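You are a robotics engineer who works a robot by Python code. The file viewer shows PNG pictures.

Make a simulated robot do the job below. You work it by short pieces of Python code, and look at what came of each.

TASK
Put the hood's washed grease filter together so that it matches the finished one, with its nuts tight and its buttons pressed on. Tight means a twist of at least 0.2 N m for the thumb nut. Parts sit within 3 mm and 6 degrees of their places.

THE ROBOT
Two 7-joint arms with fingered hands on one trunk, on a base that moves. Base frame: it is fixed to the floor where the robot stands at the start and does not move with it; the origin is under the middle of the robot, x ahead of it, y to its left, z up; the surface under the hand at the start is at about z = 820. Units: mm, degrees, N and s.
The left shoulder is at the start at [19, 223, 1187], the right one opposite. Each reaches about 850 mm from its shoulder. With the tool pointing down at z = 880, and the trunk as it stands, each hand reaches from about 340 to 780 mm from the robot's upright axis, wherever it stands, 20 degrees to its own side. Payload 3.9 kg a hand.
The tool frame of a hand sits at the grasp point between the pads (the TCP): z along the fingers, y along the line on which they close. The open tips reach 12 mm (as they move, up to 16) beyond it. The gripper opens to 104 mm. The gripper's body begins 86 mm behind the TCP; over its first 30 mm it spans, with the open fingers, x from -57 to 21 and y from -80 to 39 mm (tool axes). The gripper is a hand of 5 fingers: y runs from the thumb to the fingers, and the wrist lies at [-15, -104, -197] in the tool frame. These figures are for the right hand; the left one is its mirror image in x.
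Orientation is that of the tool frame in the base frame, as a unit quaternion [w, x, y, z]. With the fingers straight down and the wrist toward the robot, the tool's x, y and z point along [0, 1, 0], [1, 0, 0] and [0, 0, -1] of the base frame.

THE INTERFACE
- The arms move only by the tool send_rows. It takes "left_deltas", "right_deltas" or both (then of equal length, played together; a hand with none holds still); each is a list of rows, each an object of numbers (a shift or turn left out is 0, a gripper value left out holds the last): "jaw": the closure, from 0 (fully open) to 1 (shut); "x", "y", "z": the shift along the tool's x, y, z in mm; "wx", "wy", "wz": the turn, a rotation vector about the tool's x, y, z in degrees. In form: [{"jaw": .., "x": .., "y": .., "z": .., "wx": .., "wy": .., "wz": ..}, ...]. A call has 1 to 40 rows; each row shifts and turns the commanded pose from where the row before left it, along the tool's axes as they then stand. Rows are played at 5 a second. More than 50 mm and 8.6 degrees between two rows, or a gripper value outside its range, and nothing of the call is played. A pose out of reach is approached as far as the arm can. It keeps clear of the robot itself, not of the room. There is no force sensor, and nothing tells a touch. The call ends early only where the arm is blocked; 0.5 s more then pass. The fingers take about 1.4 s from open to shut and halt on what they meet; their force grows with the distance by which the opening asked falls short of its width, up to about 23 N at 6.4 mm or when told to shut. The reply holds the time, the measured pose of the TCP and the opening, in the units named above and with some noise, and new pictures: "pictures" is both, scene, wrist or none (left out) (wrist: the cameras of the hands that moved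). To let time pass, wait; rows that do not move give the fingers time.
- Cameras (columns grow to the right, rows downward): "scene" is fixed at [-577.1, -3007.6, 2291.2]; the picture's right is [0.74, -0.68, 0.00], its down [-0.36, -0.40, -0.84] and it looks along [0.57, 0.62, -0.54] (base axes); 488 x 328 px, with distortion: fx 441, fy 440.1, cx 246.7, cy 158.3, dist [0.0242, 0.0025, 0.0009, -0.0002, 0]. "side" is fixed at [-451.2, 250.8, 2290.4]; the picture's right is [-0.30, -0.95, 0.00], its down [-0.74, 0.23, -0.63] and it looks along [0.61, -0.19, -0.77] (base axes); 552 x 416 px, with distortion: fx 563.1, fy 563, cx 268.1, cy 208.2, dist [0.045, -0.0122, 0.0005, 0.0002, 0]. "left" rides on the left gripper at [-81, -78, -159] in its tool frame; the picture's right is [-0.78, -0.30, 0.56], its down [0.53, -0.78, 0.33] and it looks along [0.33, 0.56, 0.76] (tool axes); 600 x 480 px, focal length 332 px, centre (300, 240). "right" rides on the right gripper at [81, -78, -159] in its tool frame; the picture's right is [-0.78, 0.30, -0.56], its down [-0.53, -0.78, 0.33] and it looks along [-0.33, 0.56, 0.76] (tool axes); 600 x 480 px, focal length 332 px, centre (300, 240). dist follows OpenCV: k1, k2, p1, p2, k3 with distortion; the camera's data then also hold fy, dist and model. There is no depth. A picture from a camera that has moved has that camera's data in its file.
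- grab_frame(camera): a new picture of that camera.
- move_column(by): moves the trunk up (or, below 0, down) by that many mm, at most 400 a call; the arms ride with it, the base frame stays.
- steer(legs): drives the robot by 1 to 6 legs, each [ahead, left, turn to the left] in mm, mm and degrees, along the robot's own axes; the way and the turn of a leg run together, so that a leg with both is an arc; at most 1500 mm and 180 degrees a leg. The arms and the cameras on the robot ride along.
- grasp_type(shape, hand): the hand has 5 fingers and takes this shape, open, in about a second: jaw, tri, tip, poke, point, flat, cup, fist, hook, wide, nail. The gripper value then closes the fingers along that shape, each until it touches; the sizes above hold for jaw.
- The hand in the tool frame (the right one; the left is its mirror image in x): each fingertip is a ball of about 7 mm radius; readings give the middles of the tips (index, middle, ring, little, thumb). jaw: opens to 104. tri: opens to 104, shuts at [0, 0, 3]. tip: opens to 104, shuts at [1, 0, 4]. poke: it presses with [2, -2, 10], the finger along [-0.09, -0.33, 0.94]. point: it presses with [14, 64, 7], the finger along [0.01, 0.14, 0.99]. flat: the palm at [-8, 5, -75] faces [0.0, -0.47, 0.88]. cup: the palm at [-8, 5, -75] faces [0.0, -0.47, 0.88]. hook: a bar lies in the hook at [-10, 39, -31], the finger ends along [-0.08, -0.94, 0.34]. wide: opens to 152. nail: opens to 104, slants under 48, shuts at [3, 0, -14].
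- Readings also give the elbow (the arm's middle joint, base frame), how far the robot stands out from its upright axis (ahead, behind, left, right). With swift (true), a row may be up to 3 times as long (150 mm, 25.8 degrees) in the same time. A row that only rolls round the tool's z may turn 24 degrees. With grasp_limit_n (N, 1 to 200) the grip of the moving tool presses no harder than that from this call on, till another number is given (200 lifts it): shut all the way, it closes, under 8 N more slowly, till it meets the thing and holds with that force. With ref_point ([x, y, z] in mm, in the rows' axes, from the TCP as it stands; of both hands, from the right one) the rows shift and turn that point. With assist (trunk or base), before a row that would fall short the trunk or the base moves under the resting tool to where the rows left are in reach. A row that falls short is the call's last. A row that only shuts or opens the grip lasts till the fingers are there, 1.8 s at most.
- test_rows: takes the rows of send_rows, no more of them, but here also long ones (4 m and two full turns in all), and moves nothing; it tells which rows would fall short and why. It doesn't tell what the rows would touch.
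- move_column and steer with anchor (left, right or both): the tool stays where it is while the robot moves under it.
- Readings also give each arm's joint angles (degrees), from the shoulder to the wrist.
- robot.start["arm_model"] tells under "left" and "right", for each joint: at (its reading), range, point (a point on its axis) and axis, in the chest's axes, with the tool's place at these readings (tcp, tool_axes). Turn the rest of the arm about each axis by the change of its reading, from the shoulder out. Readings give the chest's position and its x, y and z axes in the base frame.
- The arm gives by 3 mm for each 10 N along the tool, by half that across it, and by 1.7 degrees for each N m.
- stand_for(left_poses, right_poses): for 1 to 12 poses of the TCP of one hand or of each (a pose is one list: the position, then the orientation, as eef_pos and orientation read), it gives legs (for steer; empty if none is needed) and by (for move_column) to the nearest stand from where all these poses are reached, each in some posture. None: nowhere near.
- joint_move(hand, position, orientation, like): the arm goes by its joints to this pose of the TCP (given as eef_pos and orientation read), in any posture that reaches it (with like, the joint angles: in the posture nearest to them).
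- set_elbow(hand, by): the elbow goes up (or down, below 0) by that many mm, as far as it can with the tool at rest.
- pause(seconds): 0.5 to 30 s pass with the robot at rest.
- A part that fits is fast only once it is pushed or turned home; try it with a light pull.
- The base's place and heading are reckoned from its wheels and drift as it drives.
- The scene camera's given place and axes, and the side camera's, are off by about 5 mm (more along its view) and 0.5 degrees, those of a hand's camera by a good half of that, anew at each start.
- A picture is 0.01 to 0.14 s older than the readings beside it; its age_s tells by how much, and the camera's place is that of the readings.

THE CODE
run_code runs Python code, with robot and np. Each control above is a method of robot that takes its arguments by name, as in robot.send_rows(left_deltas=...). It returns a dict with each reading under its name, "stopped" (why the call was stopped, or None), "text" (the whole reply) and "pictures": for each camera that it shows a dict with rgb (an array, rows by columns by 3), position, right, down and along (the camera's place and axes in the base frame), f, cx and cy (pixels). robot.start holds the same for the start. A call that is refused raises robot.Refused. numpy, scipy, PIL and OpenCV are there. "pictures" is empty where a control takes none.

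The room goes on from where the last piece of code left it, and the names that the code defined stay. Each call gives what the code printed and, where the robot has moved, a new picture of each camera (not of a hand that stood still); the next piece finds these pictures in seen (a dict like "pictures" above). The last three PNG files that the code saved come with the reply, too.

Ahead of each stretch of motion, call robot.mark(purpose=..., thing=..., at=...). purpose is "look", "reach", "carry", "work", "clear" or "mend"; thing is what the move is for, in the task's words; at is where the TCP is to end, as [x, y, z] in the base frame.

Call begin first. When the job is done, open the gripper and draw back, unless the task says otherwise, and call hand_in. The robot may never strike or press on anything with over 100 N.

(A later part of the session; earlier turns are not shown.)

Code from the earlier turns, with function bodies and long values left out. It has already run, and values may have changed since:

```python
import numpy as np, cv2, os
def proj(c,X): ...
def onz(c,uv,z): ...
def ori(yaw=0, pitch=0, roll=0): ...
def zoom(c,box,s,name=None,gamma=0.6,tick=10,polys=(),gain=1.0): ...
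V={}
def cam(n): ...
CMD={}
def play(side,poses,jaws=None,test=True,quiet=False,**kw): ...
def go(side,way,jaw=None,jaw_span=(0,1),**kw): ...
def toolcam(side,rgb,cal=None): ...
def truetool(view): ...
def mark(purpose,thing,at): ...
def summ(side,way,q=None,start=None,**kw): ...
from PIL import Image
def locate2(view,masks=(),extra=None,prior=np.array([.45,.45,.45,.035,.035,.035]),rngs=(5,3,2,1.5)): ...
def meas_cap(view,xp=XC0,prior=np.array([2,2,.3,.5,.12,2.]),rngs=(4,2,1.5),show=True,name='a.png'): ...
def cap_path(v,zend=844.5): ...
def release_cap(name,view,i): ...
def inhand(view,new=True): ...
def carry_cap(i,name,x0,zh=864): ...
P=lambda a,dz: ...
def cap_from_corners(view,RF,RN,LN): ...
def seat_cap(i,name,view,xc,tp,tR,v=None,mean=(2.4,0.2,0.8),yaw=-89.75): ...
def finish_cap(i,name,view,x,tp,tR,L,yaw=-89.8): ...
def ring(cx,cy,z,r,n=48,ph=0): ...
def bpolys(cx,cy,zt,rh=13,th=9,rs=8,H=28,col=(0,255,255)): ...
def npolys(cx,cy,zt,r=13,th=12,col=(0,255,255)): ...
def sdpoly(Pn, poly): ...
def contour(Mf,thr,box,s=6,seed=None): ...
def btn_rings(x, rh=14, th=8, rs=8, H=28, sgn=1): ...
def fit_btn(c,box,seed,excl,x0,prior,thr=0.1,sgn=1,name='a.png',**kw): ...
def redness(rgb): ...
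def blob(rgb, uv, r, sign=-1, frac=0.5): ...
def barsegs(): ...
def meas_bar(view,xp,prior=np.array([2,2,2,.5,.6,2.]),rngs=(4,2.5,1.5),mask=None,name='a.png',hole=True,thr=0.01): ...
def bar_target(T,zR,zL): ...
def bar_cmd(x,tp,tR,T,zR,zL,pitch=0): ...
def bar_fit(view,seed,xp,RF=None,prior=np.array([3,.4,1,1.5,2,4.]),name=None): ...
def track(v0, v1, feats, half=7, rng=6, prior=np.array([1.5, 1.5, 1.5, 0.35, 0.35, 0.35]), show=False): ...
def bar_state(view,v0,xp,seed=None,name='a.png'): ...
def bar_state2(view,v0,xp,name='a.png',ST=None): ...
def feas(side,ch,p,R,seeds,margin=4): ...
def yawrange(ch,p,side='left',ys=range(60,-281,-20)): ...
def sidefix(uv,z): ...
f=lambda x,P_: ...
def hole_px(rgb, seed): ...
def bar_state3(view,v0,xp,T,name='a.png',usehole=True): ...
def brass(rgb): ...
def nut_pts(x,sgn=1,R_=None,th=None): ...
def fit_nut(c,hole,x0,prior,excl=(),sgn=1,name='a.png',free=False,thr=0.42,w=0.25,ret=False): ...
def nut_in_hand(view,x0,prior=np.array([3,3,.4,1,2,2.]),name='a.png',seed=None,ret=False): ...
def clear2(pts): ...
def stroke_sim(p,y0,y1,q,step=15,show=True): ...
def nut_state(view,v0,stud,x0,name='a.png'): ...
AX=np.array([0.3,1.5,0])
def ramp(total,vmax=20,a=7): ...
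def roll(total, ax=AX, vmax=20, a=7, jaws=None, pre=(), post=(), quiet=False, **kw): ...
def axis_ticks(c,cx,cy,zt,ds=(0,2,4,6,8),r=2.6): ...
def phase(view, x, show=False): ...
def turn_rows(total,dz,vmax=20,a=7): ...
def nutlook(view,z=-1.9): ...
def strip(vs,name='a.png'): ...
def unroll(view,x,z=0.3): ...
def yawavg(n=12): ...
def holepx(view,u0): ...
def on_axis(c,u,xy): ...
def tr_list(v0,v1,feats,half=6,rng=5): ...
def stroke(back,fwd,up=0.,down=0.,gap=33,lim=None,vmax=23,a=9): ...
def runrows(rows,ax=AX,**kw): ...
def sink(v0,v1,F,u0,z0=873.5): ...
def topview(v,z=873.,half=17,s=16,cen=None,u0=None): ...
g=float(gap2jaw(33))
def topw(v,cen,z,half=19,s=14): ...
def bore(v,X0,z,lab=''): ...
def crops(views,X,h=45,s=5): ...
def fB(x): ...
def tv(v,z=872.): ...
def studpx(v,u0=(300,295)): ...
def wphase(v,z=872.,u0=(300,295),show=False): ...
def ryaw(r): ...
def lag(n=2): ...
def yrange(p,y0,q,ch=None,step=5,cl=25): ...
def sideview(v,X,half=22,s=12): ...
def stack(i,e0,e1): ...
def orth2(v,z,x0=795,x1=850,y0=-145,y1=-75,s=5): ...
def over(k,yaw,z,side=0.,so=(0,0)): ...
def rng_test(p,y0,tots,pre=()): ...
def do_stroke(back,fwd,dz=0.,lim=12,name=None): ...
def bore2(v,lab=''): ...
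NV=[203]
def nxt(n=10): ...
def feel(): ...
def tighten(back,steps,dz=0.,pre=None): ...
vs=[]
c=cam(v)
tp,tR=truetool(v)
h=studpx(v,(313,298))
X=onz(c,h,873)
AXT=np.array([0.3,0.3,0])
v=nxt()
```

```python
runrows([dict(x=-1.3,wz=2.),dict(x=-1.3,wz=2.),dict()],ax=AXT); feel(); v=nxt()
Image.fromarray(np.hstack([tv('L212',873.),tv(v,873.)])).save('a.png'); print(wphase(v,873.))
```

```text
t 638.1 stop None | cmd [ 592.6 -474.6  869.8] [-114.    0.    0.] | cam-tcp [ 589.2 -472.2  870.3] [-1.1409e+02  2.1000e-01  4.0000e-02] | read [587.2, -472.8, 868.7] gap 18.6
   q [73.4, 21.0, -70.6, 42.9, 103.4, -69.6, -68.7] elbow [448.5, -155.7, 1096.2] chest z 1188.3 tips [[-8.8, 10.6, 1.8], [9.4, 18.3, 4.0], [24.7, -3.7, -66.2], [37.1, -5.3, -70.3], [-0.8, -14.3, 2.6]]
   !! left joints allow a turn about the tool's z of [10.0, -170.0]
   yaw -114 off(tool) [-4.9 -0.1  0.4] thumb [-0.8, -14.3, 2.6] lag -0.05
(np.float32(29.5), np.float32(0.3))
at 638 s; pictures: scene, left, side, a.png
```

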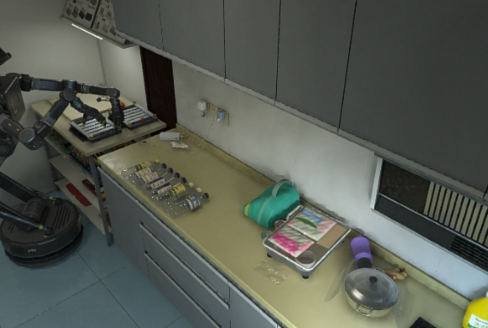

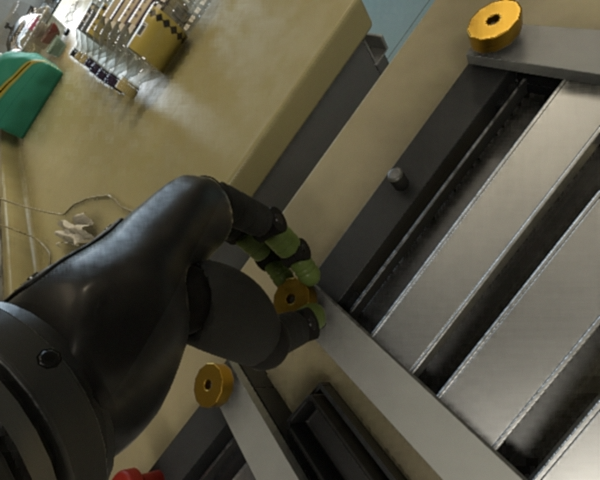

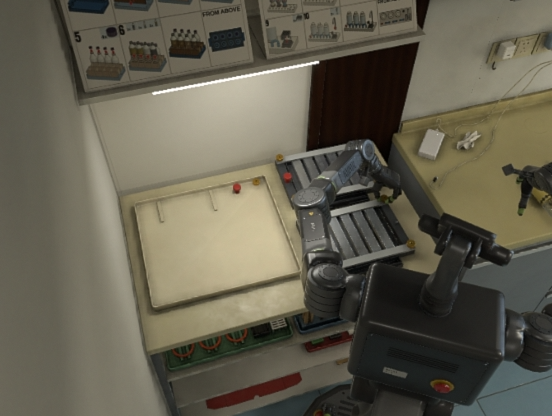

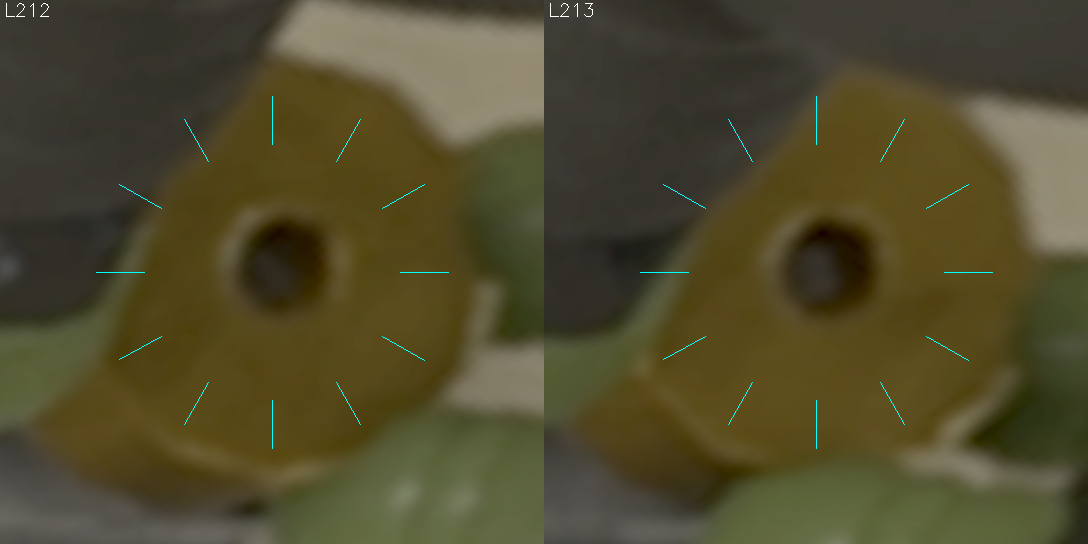

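```python
p0=CMD['left'][0]
mark('clear','thumb nut on the far right stud',p0+[0,0,18])
runrows([dict(jaw=g),dict(x=2.6,z=-1.)],ax=AXT)
p0=CMD['left'][0]; R=ori(-50); pFL=np.array([593.5,-186.6,0])+ori(-100)@AX*[1,1,0]-R@AXT*[1,1,0]; print(pFL)
way=[(p0+[0,0,18],ori(-110)),((594,-430,902),ori(-100)),((594,-215,902),ori(-58)),(pFL+[0,0,892],R),(pFL+[0,0,884],R)]
summ('left',way,wmax=8.4,blend=25)
mark('reach','thumb nut on the far left stud',pFL+[0,0,870])
go('left',way,wmax=8.4,blend=25); v=nxt()
def nut_below(v,z=873.,u0=(312,298)):
    c=cam(v); tp,tR=truetool(v); zt=(tp[2]+V[v]['rd']['left_eef_pos'][2]+2*CMD['left'][0][2]+1.0)/4
    nt=onz(toolcam('left',None),np.array(u0,float),zt-z); x,b,im=nut_in_hand(v,np.r_[nt,0,0,0],prior=np.array([4,4,.05,1,.1,.1]),name='a.png',seed=u0,ret=True); print('nut in tool',x[:3].round(2),'world',(tp+tR@x[:3]).round(1)); return x
x=nut_below(v)
```

```text
t 639.8 stop None | cmd [ 595.  -475.7  870.8] [-114.    0.    0.] | cam-tcp [ 595.4 -475.1  871. ] [-114.24    0.21    0.4 ] | read [592.9, -475.1, 871.3] gap 34.8
   q [73.9, 20.4, -70.5, 41.5, 103.4, -70.0, -69.5] elbow [450.4, -159.4, 1099.0] chest z 1188.7 tips [[-7.1, 23.6, 4.6], [9.0, 23.8, 3.1], [25.2, -7.0, -56.0], [36.1, -7.9, -62.0], [0.0, -24.8, 3.3]]
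   !! left joints allow a turn about the tool's z of [10.0, -170.0]
[ 593.11232044 -188.09232903    0.        ]
rows 11 max y 151.0 end [ 380.  151. 1152.] clear wall,table,chest [159. 164. 106.] jm 37.0 err 0.0 [ 62.  79. -76. 107.  70. -41.  17.]
t 643.1 stop None | cmd [ 593.1 -188.1  884. ] [-50.   0.   0.] | cam-tcp [ 593.3 -190.2  885. ] [-5.02e+01 -1.00e-02  4.20e-01] | read [593.2, -189.7, 883.6] gap 34.2
   q [63.2, 78.9, -76.8, 107.1, 69.1, -41.5, 17.6] elbow [378.2, 149.2, 1151.4] chest z 1187.8 tips [[-7.1, 23.6, 4.6], [9.0, 23.8, 3.1], [25.1, -7.4, -55.2], [36.1, -7.9, -62.0], [0.0, -24.8, 3.3]]
   !! left joints allow a turn about the tool's z of [170.0, -150.0]
hole px [312.26 305.2 ] nut [ 4.580e+00 -3.290e+00  1.141e+01  2.974e+01  1.000e-02  0.000e+00
  1.310e+01  1.000e+01] bottom [ 4.58 -3.29 26.41] rms 0.48 n 80
nut in tool [ 4.58 -3.29 11.41] world [ 594.8 -184.7  873.6]
at 643 s; pictures: scene, left, side, a.png
```

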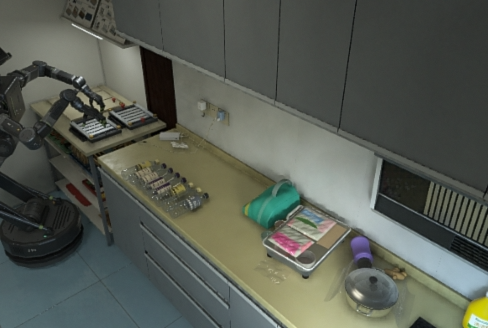

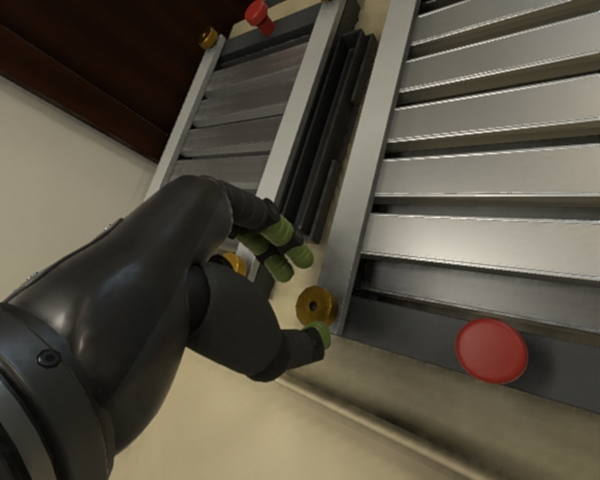

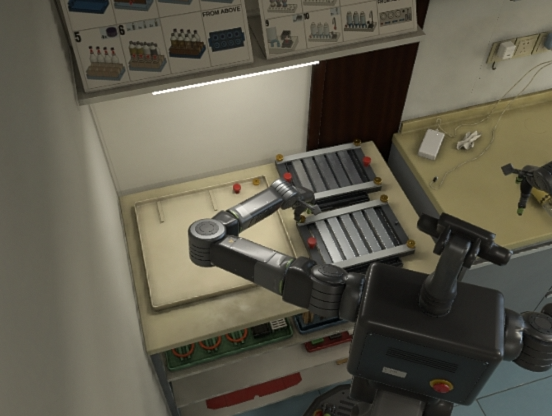

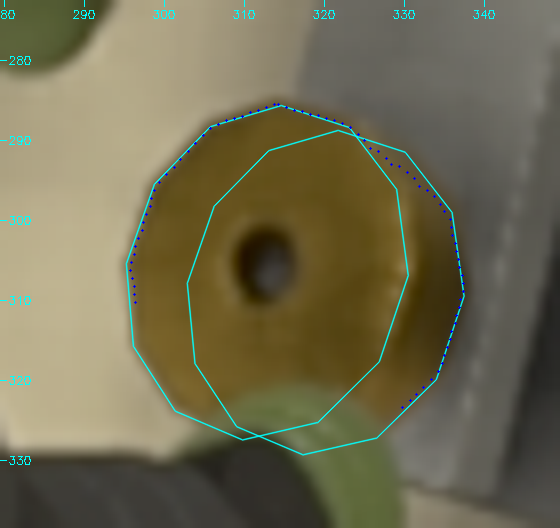

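```python
def tighten2(pre,steps,z=873.):
    pre=pre+[dict(jaw=1.)] if pre else []; vs=[]; tot=0
    for s_ in steps:
        runrows(pre+[dict(wz=float(w)) for w in ramp(s_,12,6)],ax=AXT,grasp_limit_n=200); pre=[]; tot+=s_
        dt,tx,lg=feel(); vs.append(nxt()); print('   ',vs[-1],'phase',wphase(vs[-1],z),'hole',studpx(vs[-1]).round(1))
        if tx<-3.8 or abs(dt[2])>2.5 or np.hypot(*dt[:2])>3.3: break
    Image.fromarray(np.hstack([tv(v,z) for v in vs[-3:]])).save('a.png'); print(vs,tot); return tot
mark('work','thumb nut on the far left stud',(594,-185,870))
print('phase before',wphase(v,873.,u0=(312,305)))
tighten2([dict(x=1.3,y=-2.6,z=2.5),dict(x=0.5,y=-1.2,z=5.),dict(z=4.5),dict(z=2.2)],(45,35,25,25))
```

```text
phase before (np.float32(12.8), np.float32(0.32))
t 646.7 stop None | cmd [ 592.2 -183.7  869.8] [-95.   0.   0.] | cam-tcp [ 594.7 -183.6  870.6] [-9.502e+01  8.000e-02  2.300e-01] | read [594.5, -184.2, 870.3] gap 18.6
   q [63.1, 72.0, -74.5, 86.5, 114.6, -55.2, -61.3] elbow [399.2, 124.3, 1138.0] chest z 1190.0 tips [[-8.2, 17.4, 4.1], [10.2, 14.9, 2.9], [24.6, -4.1, -64.9], [35.8, -5.5, -70.2], [-4.2, -16.0, 1.8]]
   !! left joints allow a turn about the tool's z of [130.0, -200.0]
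   yaw -95 off(tool) [ 2.4 -0.1 -0.7] thumb [-4.2, -16.0, 1.8] lag -0.09
    L215 phase (np.float32(16.3), np.float32(0.27)) hole [303.2 294.1]
['L215'] 45
at 647 s; pictures: scene, left, side, a.png
```

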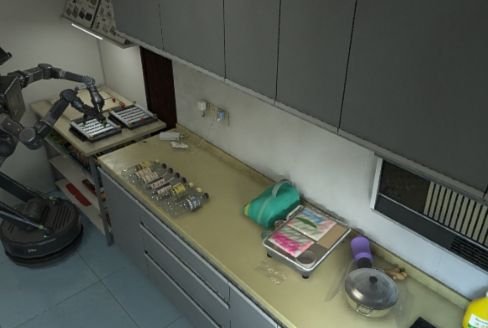

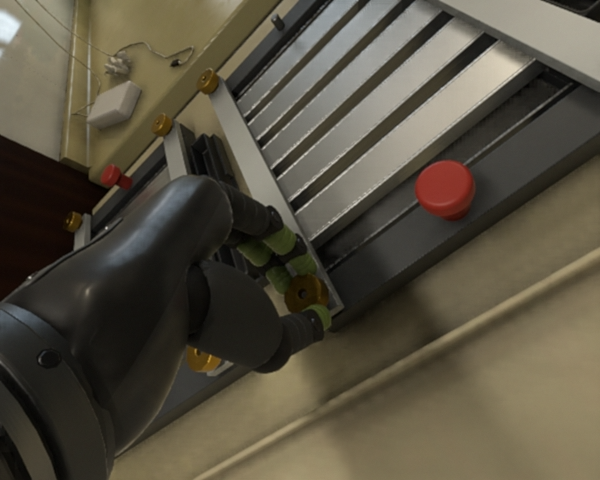

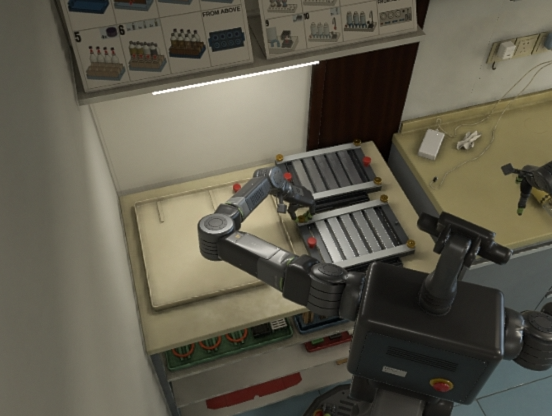

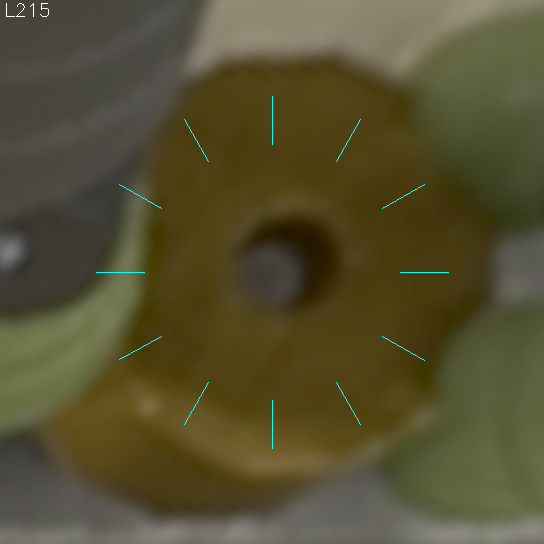

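```python
tighten2([],(20,))
```

```text
t 647.8 stop None | cmd [ 592.3 -183.7  869.8] [-115.    0.    0.] | cam-tcp [ 593.9 -183.3  871. ] [-114.94   -0.48    0.28] | read [594.2, -184.8, 869.7] gap 18.9
   q [63.9, 65.7, -72.0, 76.3, 118.5, -70.9, -82.0] elbow [416.7, 95.3, 1122.7] chest z 1190.0 tips [[-8.2, 15.5, 4.5], [8.5, 15.3, 3.6], [24.4, -3.8, -65.6], [35.8, -5.5, -70.2], [0.3, -17.3, 1.0]]
   !! left joints allow a turn about the tool's z of [110.0, -220.0]
   yaw -115 off(tool) [ 1.7 -0.4 -0.5] thumb [0.3, -17.3, 1.0] lag 0.05
    L216 phase (np.float32(20.2), np.float32(0.21)) hole [301.9 294.9]
['L216'] 20
at 648 s; pictures: scene, left, side, a.png
```

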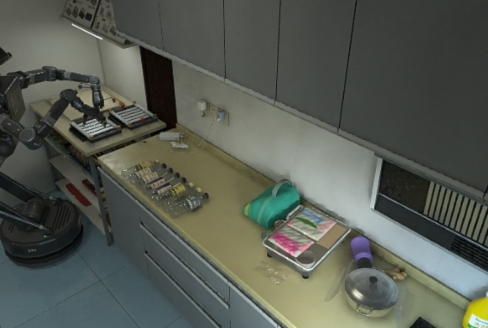

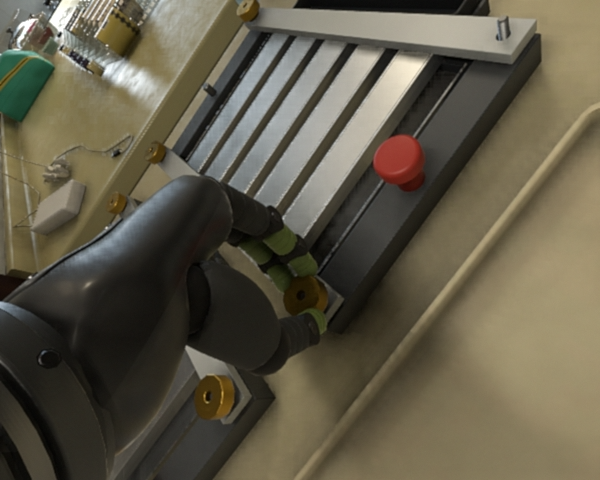

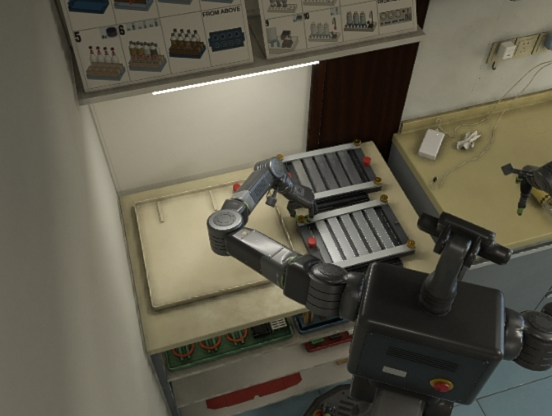

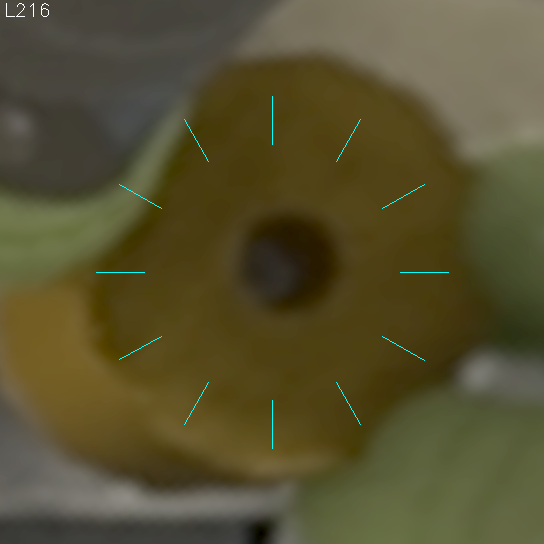

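```python
tighten2([],(17,))
Image.fromarray(np.hstack([tv(v_,873.) for v_ in ['L215','L216','L217']])).save('a.png')
```

```text
t 649.0 stop None | cmd [ 592.4 -183.6  869.8] [-132.    0.    0.] | cam-tcp [ 595.2 -183.3  869.6] [-1.3191e+02 -1.4000e-01  9.0000e-02] | read [594.6, -184.5, 869.6] gap 18.6
   q [68.4, 60.2, -74.9, 68.4, 118.8, -83.2, -96.8] elbow [435.1, 63.9, 1120.2] chest z 1186.9 tips [[-9.9, 14.6, 2.6], [8.3, 16.2, 4.0], [24.4, -3.8, -65.6], [35.8, -5.5, -70.2], [2.7, -16.6, 1.7]]
   !! left joints allow a turn about the tool's z of [90.0, -240.0]
   yaw -132 off(tool) [ 2.  -1.4  0.2] thumb [2.7, -16.6, 1.7] lag -0.00
    L217 phase (np.float32(4.0), np.float32(0.15)) hole [301.6 294.2]
['L217'] 17
at 649 s; pictures: scene, left, side, a.png
```

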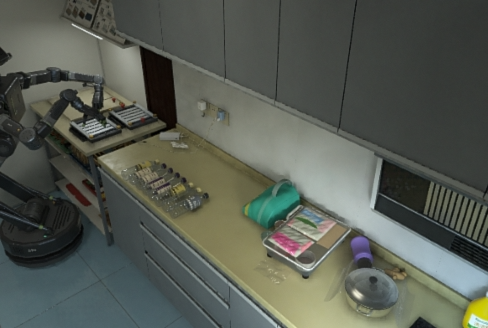

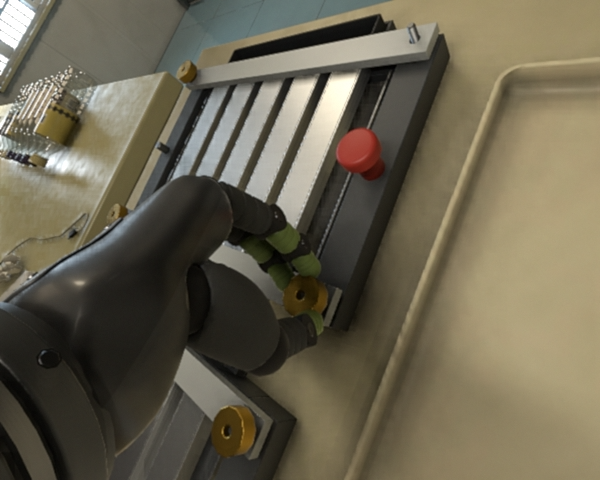

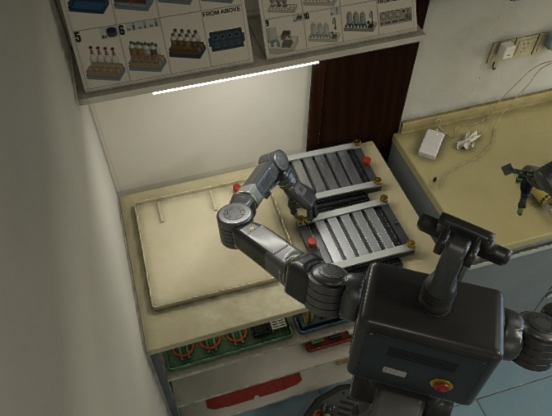

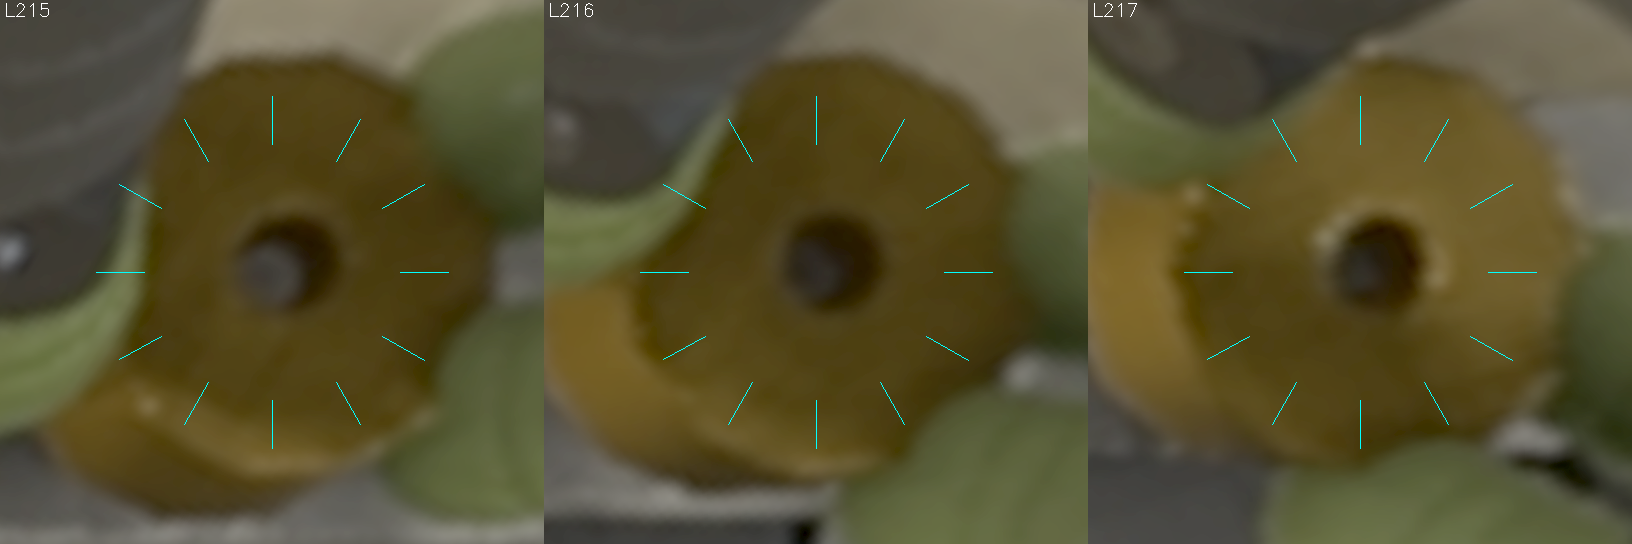

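```python
def tighten3(pre,steps,ph0,z=873.):
    pre=pre+[dict(jaw=1.)] if pre else []; vs=[]; tot=0
    for s_ in steps:
        runrows(pre+[dict(wz=float(w)) for w in ramp(s_,12,6)],ax=AXT,grasp_limit_n=200); pre=[]; tot+=s_
        dt,tx,lg=feel(); vs.append(nxt()); ph,q_=wphase(vs[-1],z); miss=(ph-(ph0-s_)+8)%30-8; ph0=ph
        print('   ',vs[-1],'phase',ph,q_,'behind by',round(float(miss),1),'hole',studpx(vs[-1]).round(1))
        if miss>7 or tx<-4.5 or abs(dt[2])>2.5 or np.hypot(*dt[:2])>3.8: break
    Image.fromarray(np.hstack([tv(v,z) for v in vs[-3:]])).save('a.png'); print(vs,tot); return tot
tighten3([],(45,15,15),3.)
```

```text
t 650.5 stop None | cmd [ 592.8 -183.7  869.8] [-177.    0.    0.] | cam-tcp [ 595.5 -186.2  871.1] [-1.77e+02  1.70e-01  3.80e-01] | read [594.4, -185.1, 869.9] gap 18.0
   q [75.0, 47.0, -80.7, 55.3, 108.5, -107.2, -133.9] elbow [458.7, -11.6, 1117.8] chest z 1185.8 tips [[-8.1, 15.3, 3.8], [10.1, 15.3, 3.4], [24.4, -3.8, -65.6], [35.8, -5.5, -70.2], [-0.9, -17.5, 1.7]]
   !! left joints allow a turn about the tool's z of [50.0, -280.0]
   yaw -177 off(tool) [ 2.  -2.1 -0.7] thumb [-0.9, -17.5, 1.7] lag -0.04
    L218 phase 26.2 0.2 behind by 8.2 hole [302.6 295.6]
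['L218'] 45
at 650 s; pictures: scene, left, side, a.png
```

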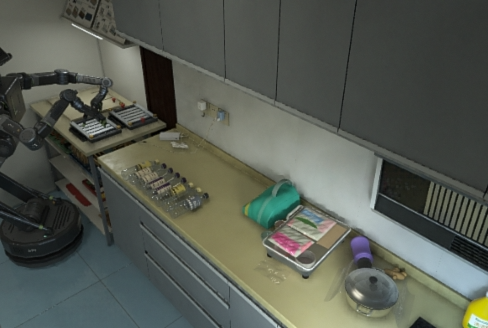

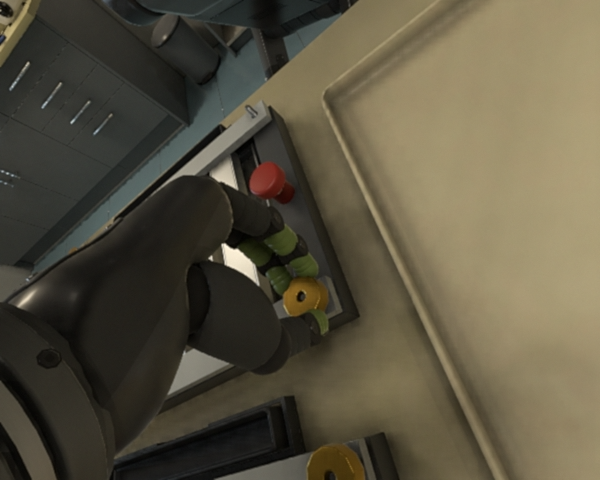

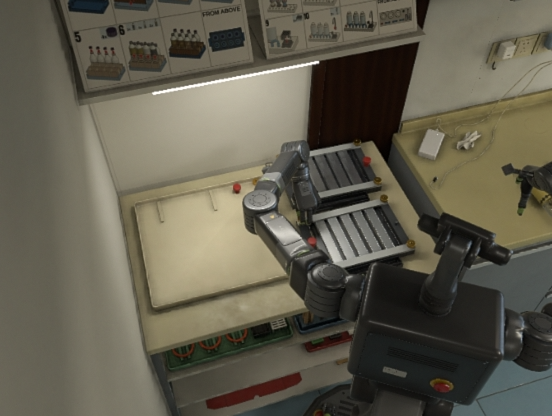

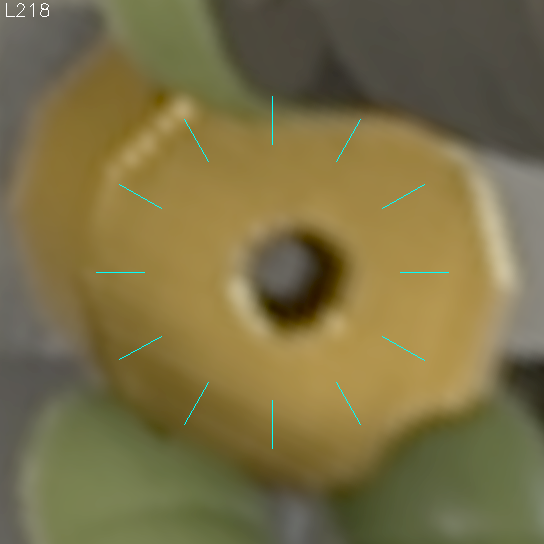

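```python
tighten3([],(15,15,13),27.5)
```

```text
t 651.5 stop None | cmd [ 592.8 -183.8  869.8] [168.   0.   0.] | cam-tcp [ 595.2 -185.9  871.1] [1.6809e+02 2.4000e-01 1.0000e-02] | read [594.4, -185.3, 870.0] gap 17.9
   q [76.2, 44.2, -82.5, 55.2, 102.9, -111.7, -145.5] elbow [461.0, -28.3, 1122.9] chest z 1185.8 tips [[-8.1, 15.3, 3.8], [9.8, 13.7, 2.7], [24.4, -3.8, -65.6], [35.8, -5.5, -70.2], [-1.2, -17.8, 1.3]]
   !! left joints allow a turn about the tool's z of [30.0, -300.0]
   yaw 168 off(tool) [ 1.3 -2.3 -0.7] thumb [-1.2, -17.8, 1.3] lag 0.12
    L219 phase 15.5 0.28 behind by 3.0 hole [302.6 296.8]
t 652.4 stop None | cmd [ 592.9 -183.9  869.8] [153.   0.   0.] | cam-tcp [ 594.5 -186.4  870.6] [ 1.5328e+02  6.0000e-02 -7.0000e-02] | read [593.5, -185.5, 870.9] gap 17.0
   q [79.7, 42.6, -89.9, 57.1, 100.5, -112.7, -157.2] elbow [468.5, -37.9, 1132.8] chest z 1186.0 tips [[-8.1, 15.3, 3.8], [9.7, 13.5, 3.9], [24.4, -3.8, -65.6], [35.8, -5.5, -70.2], [-1.2, -17.8, 1.3]]
   !! left joints allow a turn about the tool's z of [20.0, -310.0]
   yaw 153 off(tool) [ 1.3 -1.9 -1. ] thumb [-1.2, -17.8, 1.3] lag 0.23
    L220 phase 7.0 0.2 behind by 6.5 hole [303.1 296.9]
t 653.3 stop None | cmd [ 592.9 -184.   869.8] [140.   0.   0.] | cam-tcp [ 595.1 -186.8  870.6] [ 1.4053e+02 -0.0000e+00  1.0000e-02] | read [593.3, -185.6, 870.8] gap 17.2
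   q [82.6, 41.8, -96.8, 60.3, 98.6, -111.4, -166.8] elbow [468.6, -42.3, 1146.4] chest z 1189.3 tips [[-8.1, 15.3, 3.8], [9.7, 13.5, 3.9], [24.4, -3.8, -65.6], [35.8, -5.5, -70.2], [-1.2, -17.8, 1.3]]
   !! left joints allow a turn about the tool's z of [0.0, -330.0]
   yaw 140 off(tool) [ 0.8 -2.4 -0.9] thumb [-1.2, -17.8, 1.3] lag 0.55
    L221 phase 21.2 0.28 behind by -2.8 hole [297. 293.]
['L219', 'L220', 'L221'] 43
at 653 s; pictures: scene, left, side, a.png
```

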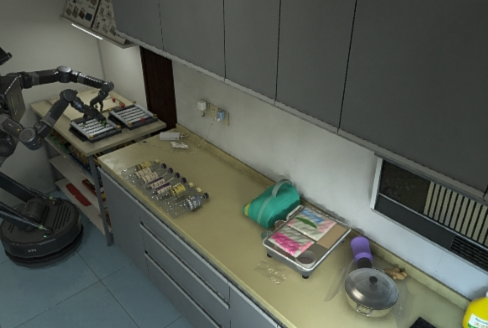

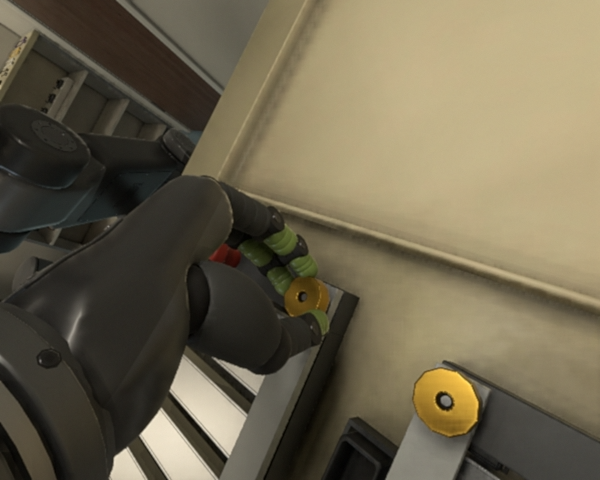

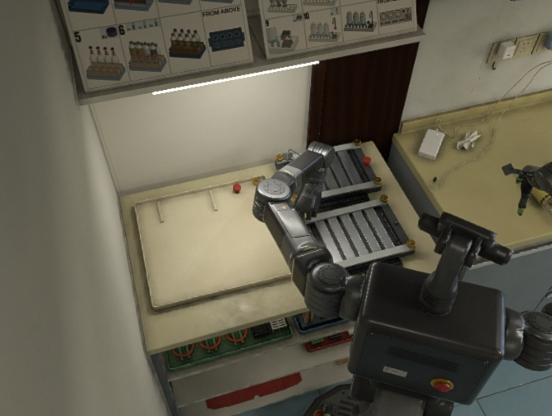

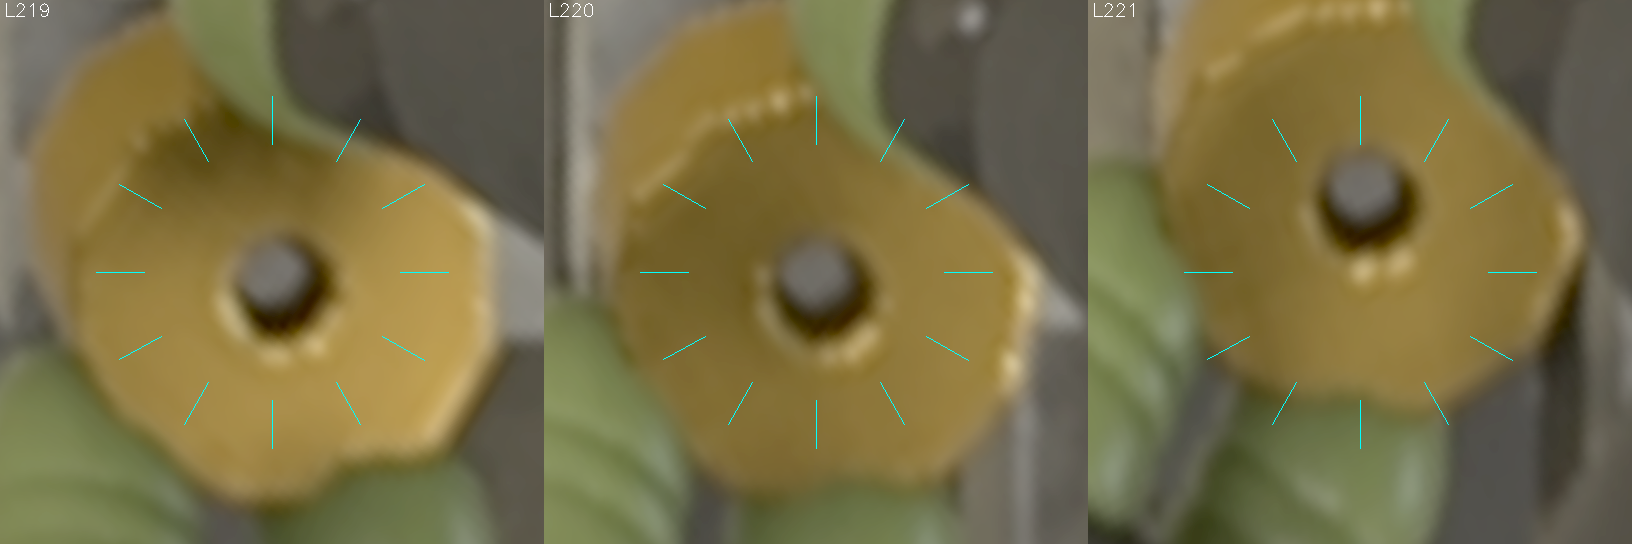

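```python
tighten3([dict(jaw=g)]+[dict(wz=float(w)) for w in ramp(-50,23,9)],(15,15,15),21.)
```

```text
t 657.2 stop None | cmd [ 592.8 -183.8  869.8] [175.   0.   0.] | cam-tcp [ 595.6 -185.6  870.8] [1.7488e+02 1.0000e-01 1.1000e-01] | read [592.9, -184.4, 870.3] gap 16.4
   q [78.8, 45.1, -89.3, 54.2, 110.0, -107.3, -141.6] elbow [462.0, -24.6, 1133.0] chest z 1188.8 tips [[-8.8, 15.3, 3.3], [10.0, 15.4, 4.8], [25.3, -6.4, -62.2], [35.9, -8.2, -67.4], [-2.6, -16.7, 2.3]]
   !! left joints allow a turn about the tool's z of [40.0, -290.0]
   yaw 175 off(tool) [ 1.1 -1.5 -0.8] thumb [-2.6, -16.7, 2.3] lag -0.16
    L222 phase 20.1 0.23 behind by 14.1 hole [301.6 297.3]
['L222'] 15
at 657 s; pictures: scene, left, side, a.png
```

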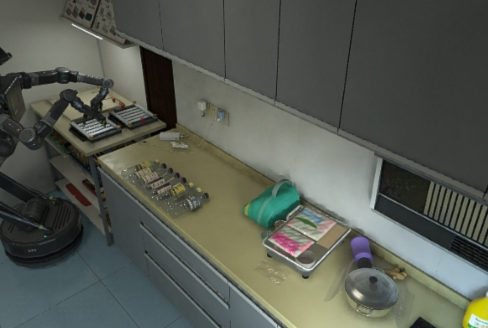

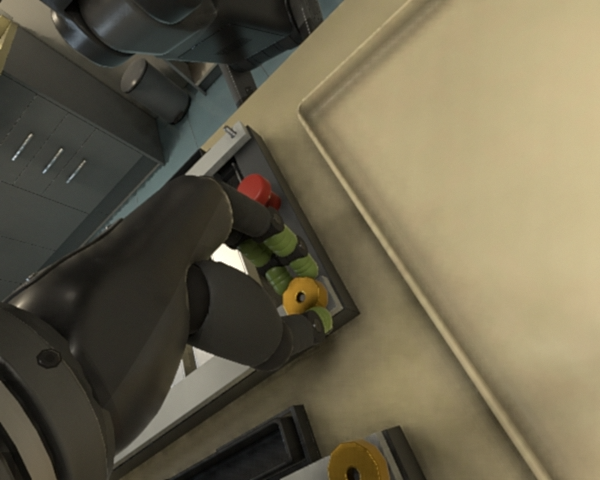

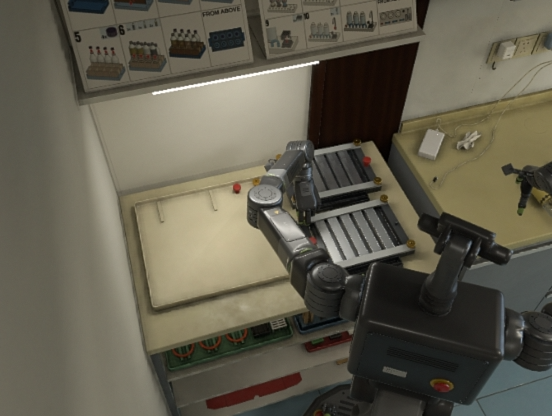

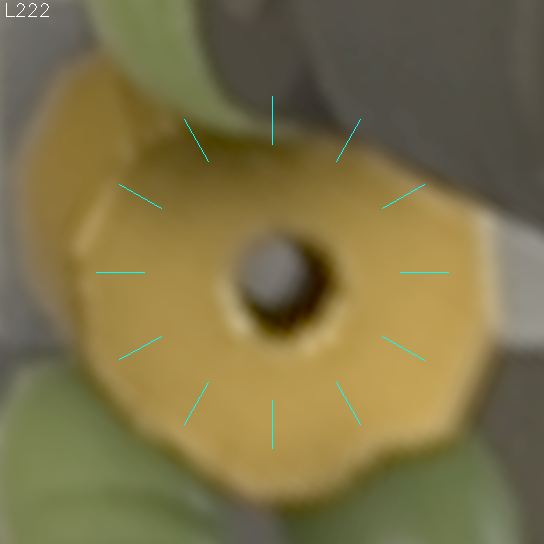

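```python
tighten3([],(15,),20.)
dt,tx,lg=feel()
if tx>-5 and np.hypot(*dt[:2])<3.8: tighten3([],(15,),float(wphase(f'L{NV[0]-1}',873.)[0]))
Image.fromarray(np.hstack([tv(f'L{i}',873.) for i in range(222,NV[0])])).save('a.png')
```

```text
t 658.3 stop None | cmd [ 592.9 -183.9  869.8] [160.   0.   0.] | cam-tcp [ 594.3 -184.5  871.2] [1.6002e+02 1.0000e-02 2.6000e-01] | read [594.1, -182.5, 870.0] gap 14.9
   q [80.8, 43.1, -93.4, 55.1, 105.7, -109.9, -153.5] elbow [463.8, -34.4, 1137.9] chest z 1189.4 tips [[-10.0, 11.8, 4.0], [10.0, 15.4, 4.8], [25.5, -5.3, -65.8], [36.4, -4.8, -71.0], [-3.7, -17.0, 2.9]]
   !! left joints allow a turn about the tool's z of [20.0, -310.0]
   yaw 160 off(tool) [-0.8 -1.1 -0.8] thumb [-3.7, -17.0, 2.9] lag 0.04
    L223 phase 22.2 0.1 behind by 17.2 hole [298.5 293. ]
['L223'] 15
   yaw 160 off(tool) [-0.8 -1.1 -0.8] thumb [-3.7, -17.0, 2.9] lag 0.04
t 659.3 stop None | cmd [ 592.9 -184.   869.8] [145.   0.   0.] | cam-tcp [ 597.7 -180.4  870.2] [ 1.4551e+02 -1.0000e-01 -3.5000e-01] | read [595.6, -179.4, 868.4] gap 15.4
   q [81.6, 42.0, -95.1, 58.3, 99.3, -111.8, -163.7] elbow [466.9, -42.0, 1138.7] chest z 1189.3 tips [[-7.6, 8.8, 2.3], [9.7, 16.8, 3.5], [25.6, -3.7, -65.0], [36.4, -4.8, -71.0], [-3.6, -14.7, 2.3]]
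   !! left joints allow a turn about the tool's z of [10.0, -320.0]
   yaw 145 off(tool) [-5.5 -0.8  0.5] thumb [-3.6, -14.7, 2.3] lag 0.40
    L224 phase 18.8 0.23 behind by 11.6 hole [294.4 302.9]
['L224'] 15
at 659 s; pictures: scene, left, side, a.png
```

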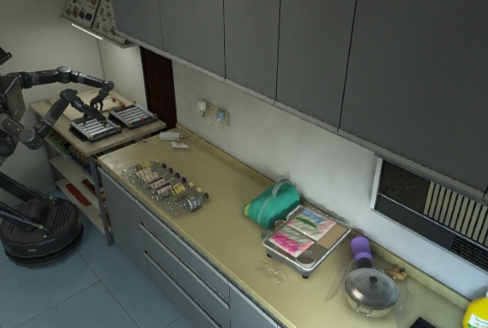

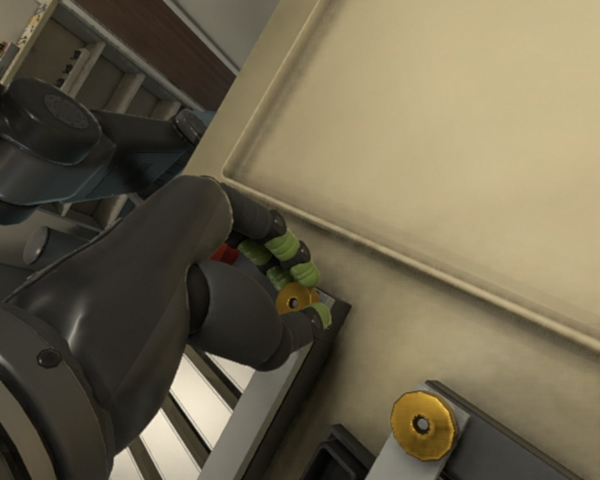

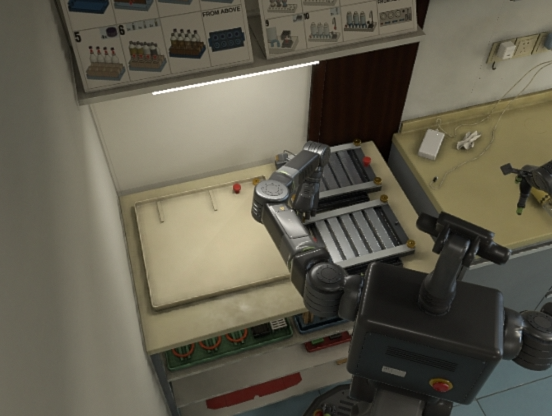

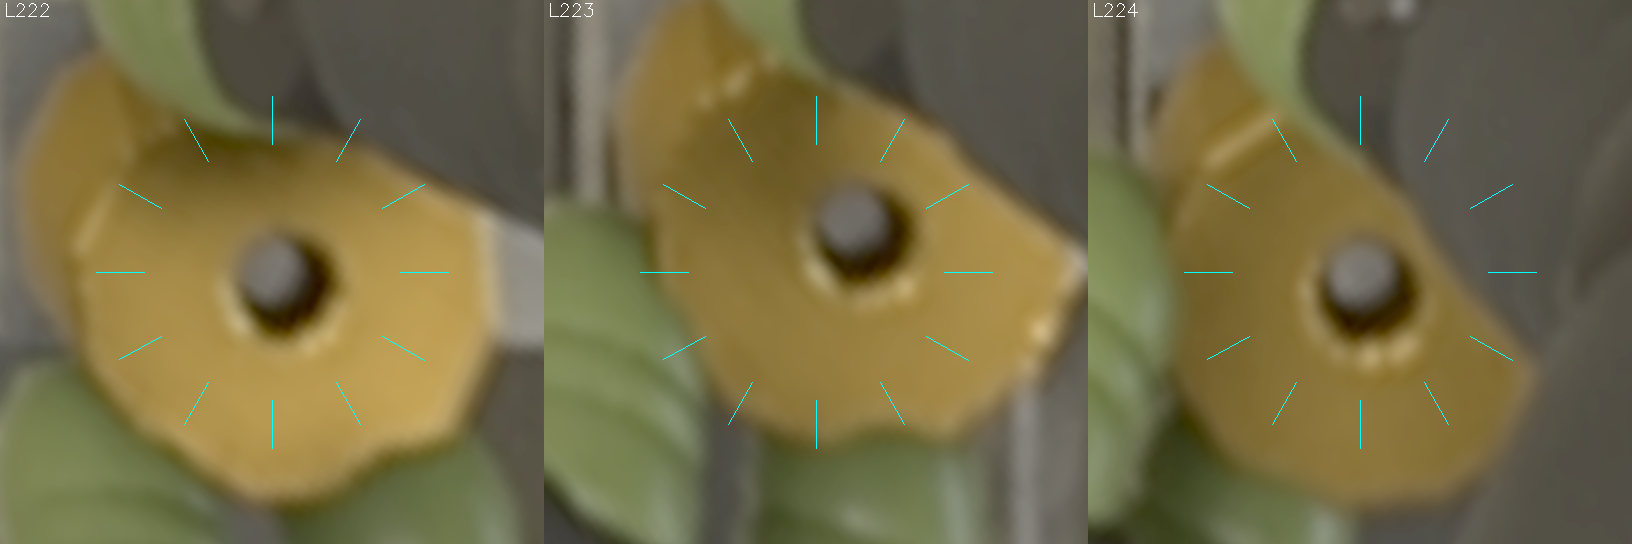

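```python
mark('clear','thumb nut on the far left stud',CMD['left'][0]+[0,0,16])
runrows([dict(jaw=g)],ax=AXT)
p0=CMD['left'][0]
way=[(p0+[0,0,17],ori(-208)),((610,-178,903),ori(-145)),((680,-145,905),ori(-68)),((770,-108,895),ori(-10)),((795,-99.5,878),ori(0)),((796.8,-99.5,862),ori(0))]
summ('left',way,wmax=8.4,blend=30)
mark('reach','fourth thumb nut',(796.8,-99.5,852))
go('left',way,wmax=8.4,blend=30); v=nxt()
c=cam(v); tp,tR=truetool(v); u=proj(c,np.array([[818,-97.5,843.2]]))[0]; print(u)
zoom(c,(250,200,390,340),7,'a.png',gamma=0.65,tick=10,polys=[(ring(818,-97.5,843.2,13),(0,255,255))]);
```

```text
t 661.6 stop None | cmd [ 592.9 -184.   869.8] [145.   0.   0.] | cam-tcp [ 595.  -185.2  869.7] [ 1.451e+02 -3.000e-02 -1.100e-01] | read [594.8, -182.5, 869.8] gap 33.3
   q [81.5, 41.8, -95.1, 58.5, 99.4, -111.7, -163.9] elbow [470.6, -41.4, 1140.1] chest z 1188.9 tips [[-8.6, 22.9, 3.9], [9.2, 24.1, 4.3], [25.4, -6.7, -55.1], [36.1, -8.1, -62.7], [0.2, -24.3, 3.2]]
   !! left joints allow a turn about the tool's z of [10.0, -320.0]
rows 29 max y 122.0 end [ 442.   59. 1150.] clear wall,table,chest [188. 144. 150.] jm 2.0 err 0.0 [ 81.  60. -98.  61.  65. -44.  50.]
t 668.3 stop None | cmd [796.8 -99.5 862. ] [0. 0. 0.] | cam-tcp [ 797.4 -101.7  864. ] [-0.5  -0.1   0.31] | read [798.0, -101.1, 862.5] gap 33.3
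   q [82.4, 60.9, -99.2, 62.3, 64.9, -44.1, 49.9] elbow [439.2, 63.6, 1150.4] chest z 1183.9 tips [[-8.6, 22.9, 3.9], [9.2, 24.1, 4.3], [25.4, -6.7, -55.1], [36.1, -8.1, -62.7], [0.2, -24.3, 3.2]]
   !! left joints allow a turn about the tool's z of [60.0, -70.0]
[308.28190417 277.52846239]
at 668 s; pictures: scene, left, side, a.png
```

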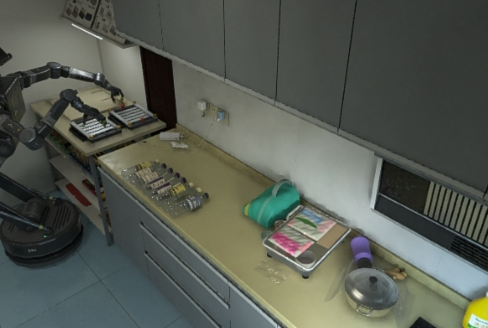

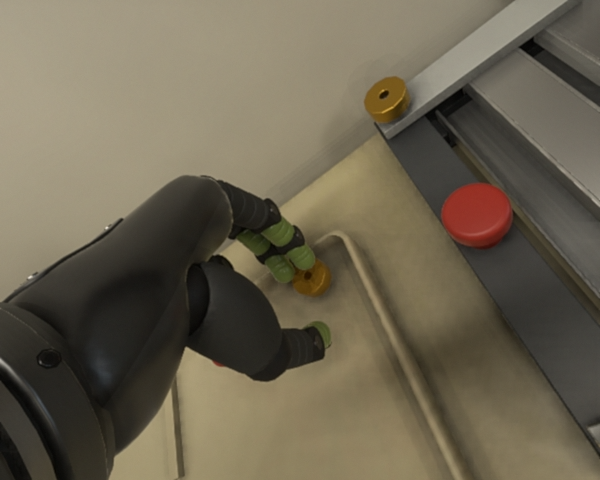

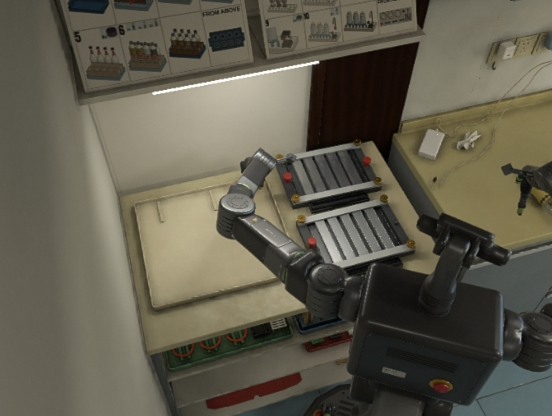

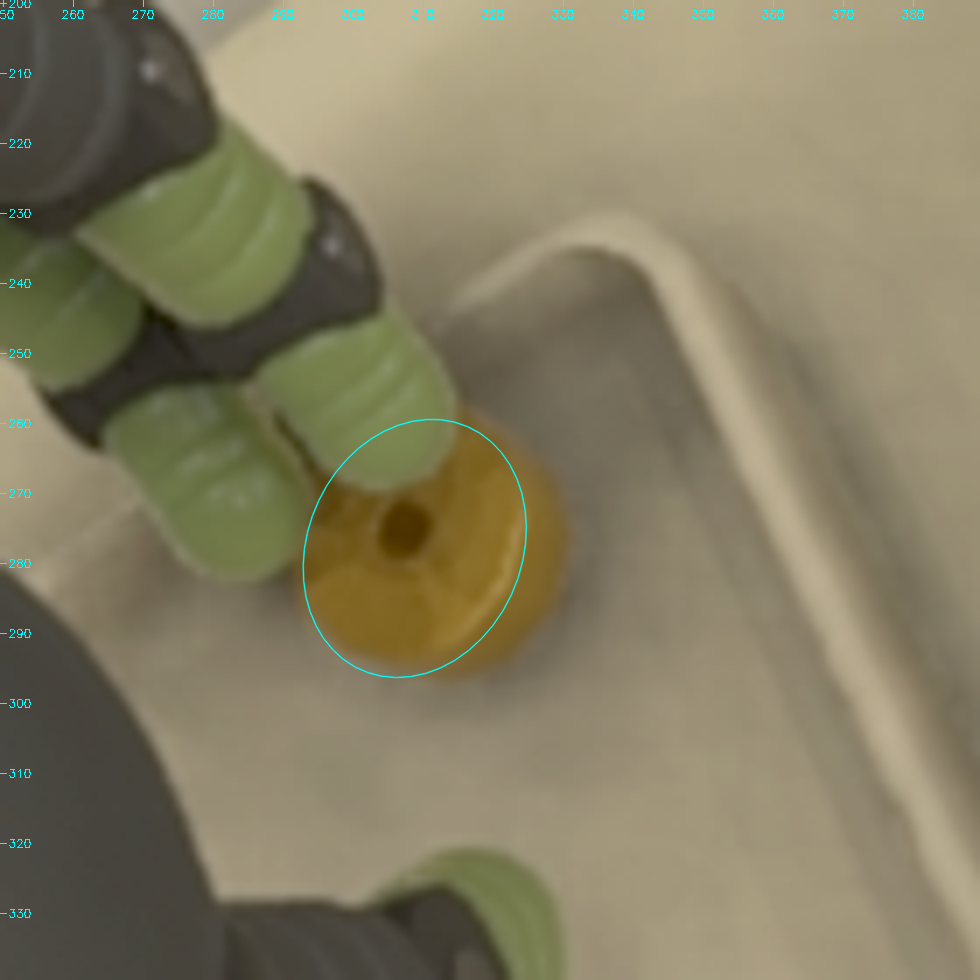

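```python
nt=onz(toolcam('left',None),np.array([307.3,275.1]),19.7); print(nt.round(2))
d=np.array([nt[0]-2.4,nt[1]-20.3]); R=ori(0); p1=CMD['left'][0]+R@np.r_[d,0]; print(p1)
mark('work','fourth thumb nut',(p1[0]-27,p1[1]+3,851))
ps=[(np.r_[p1[:2]+[dx,dy],z],R) for dx,dy,z in ((0,0,857),(0,0,853),(0,0,851),(-3,0,851),(-9,1,851),(-16,2,851),(-23,3,851),(-27,3,851))]
play('left',ps); v=nxt(8)
zoom(cam(v),(250,200,390,340),7,'a.png',gamma=0.65,tick=10);
```

```text
[ 3.85 21.94 19.7 ]
[798.4401599  -98.04665946 862.        ]
t 670.4 stop None | cmd [771.4 -95.  851. ] [0. 0. 0.] | cam-tcp [773.4 -98.2 853.9] [-0.51 -0.25  0.25] | read [773.3, -96.4, 853.2] gap 34.0
   q [81.0, 64.8, -99.2, 70.1, 59.6, -44.5, 56.2] elbow [431.4, 82.9, 1151.2] chest z 1183.9 tips [[-9.4, 23.9, 3.5], [9.2, 24.1, 4.3], [25.4, -6.7, -55.1], [36.1, -8.1, -62.7], [0.2, -24.3, 3.2]]
   !! left joints allow a turn about the tool's z of [20.0, -80.0]
at 670 s; pictures: scene, left, side, a.png
```

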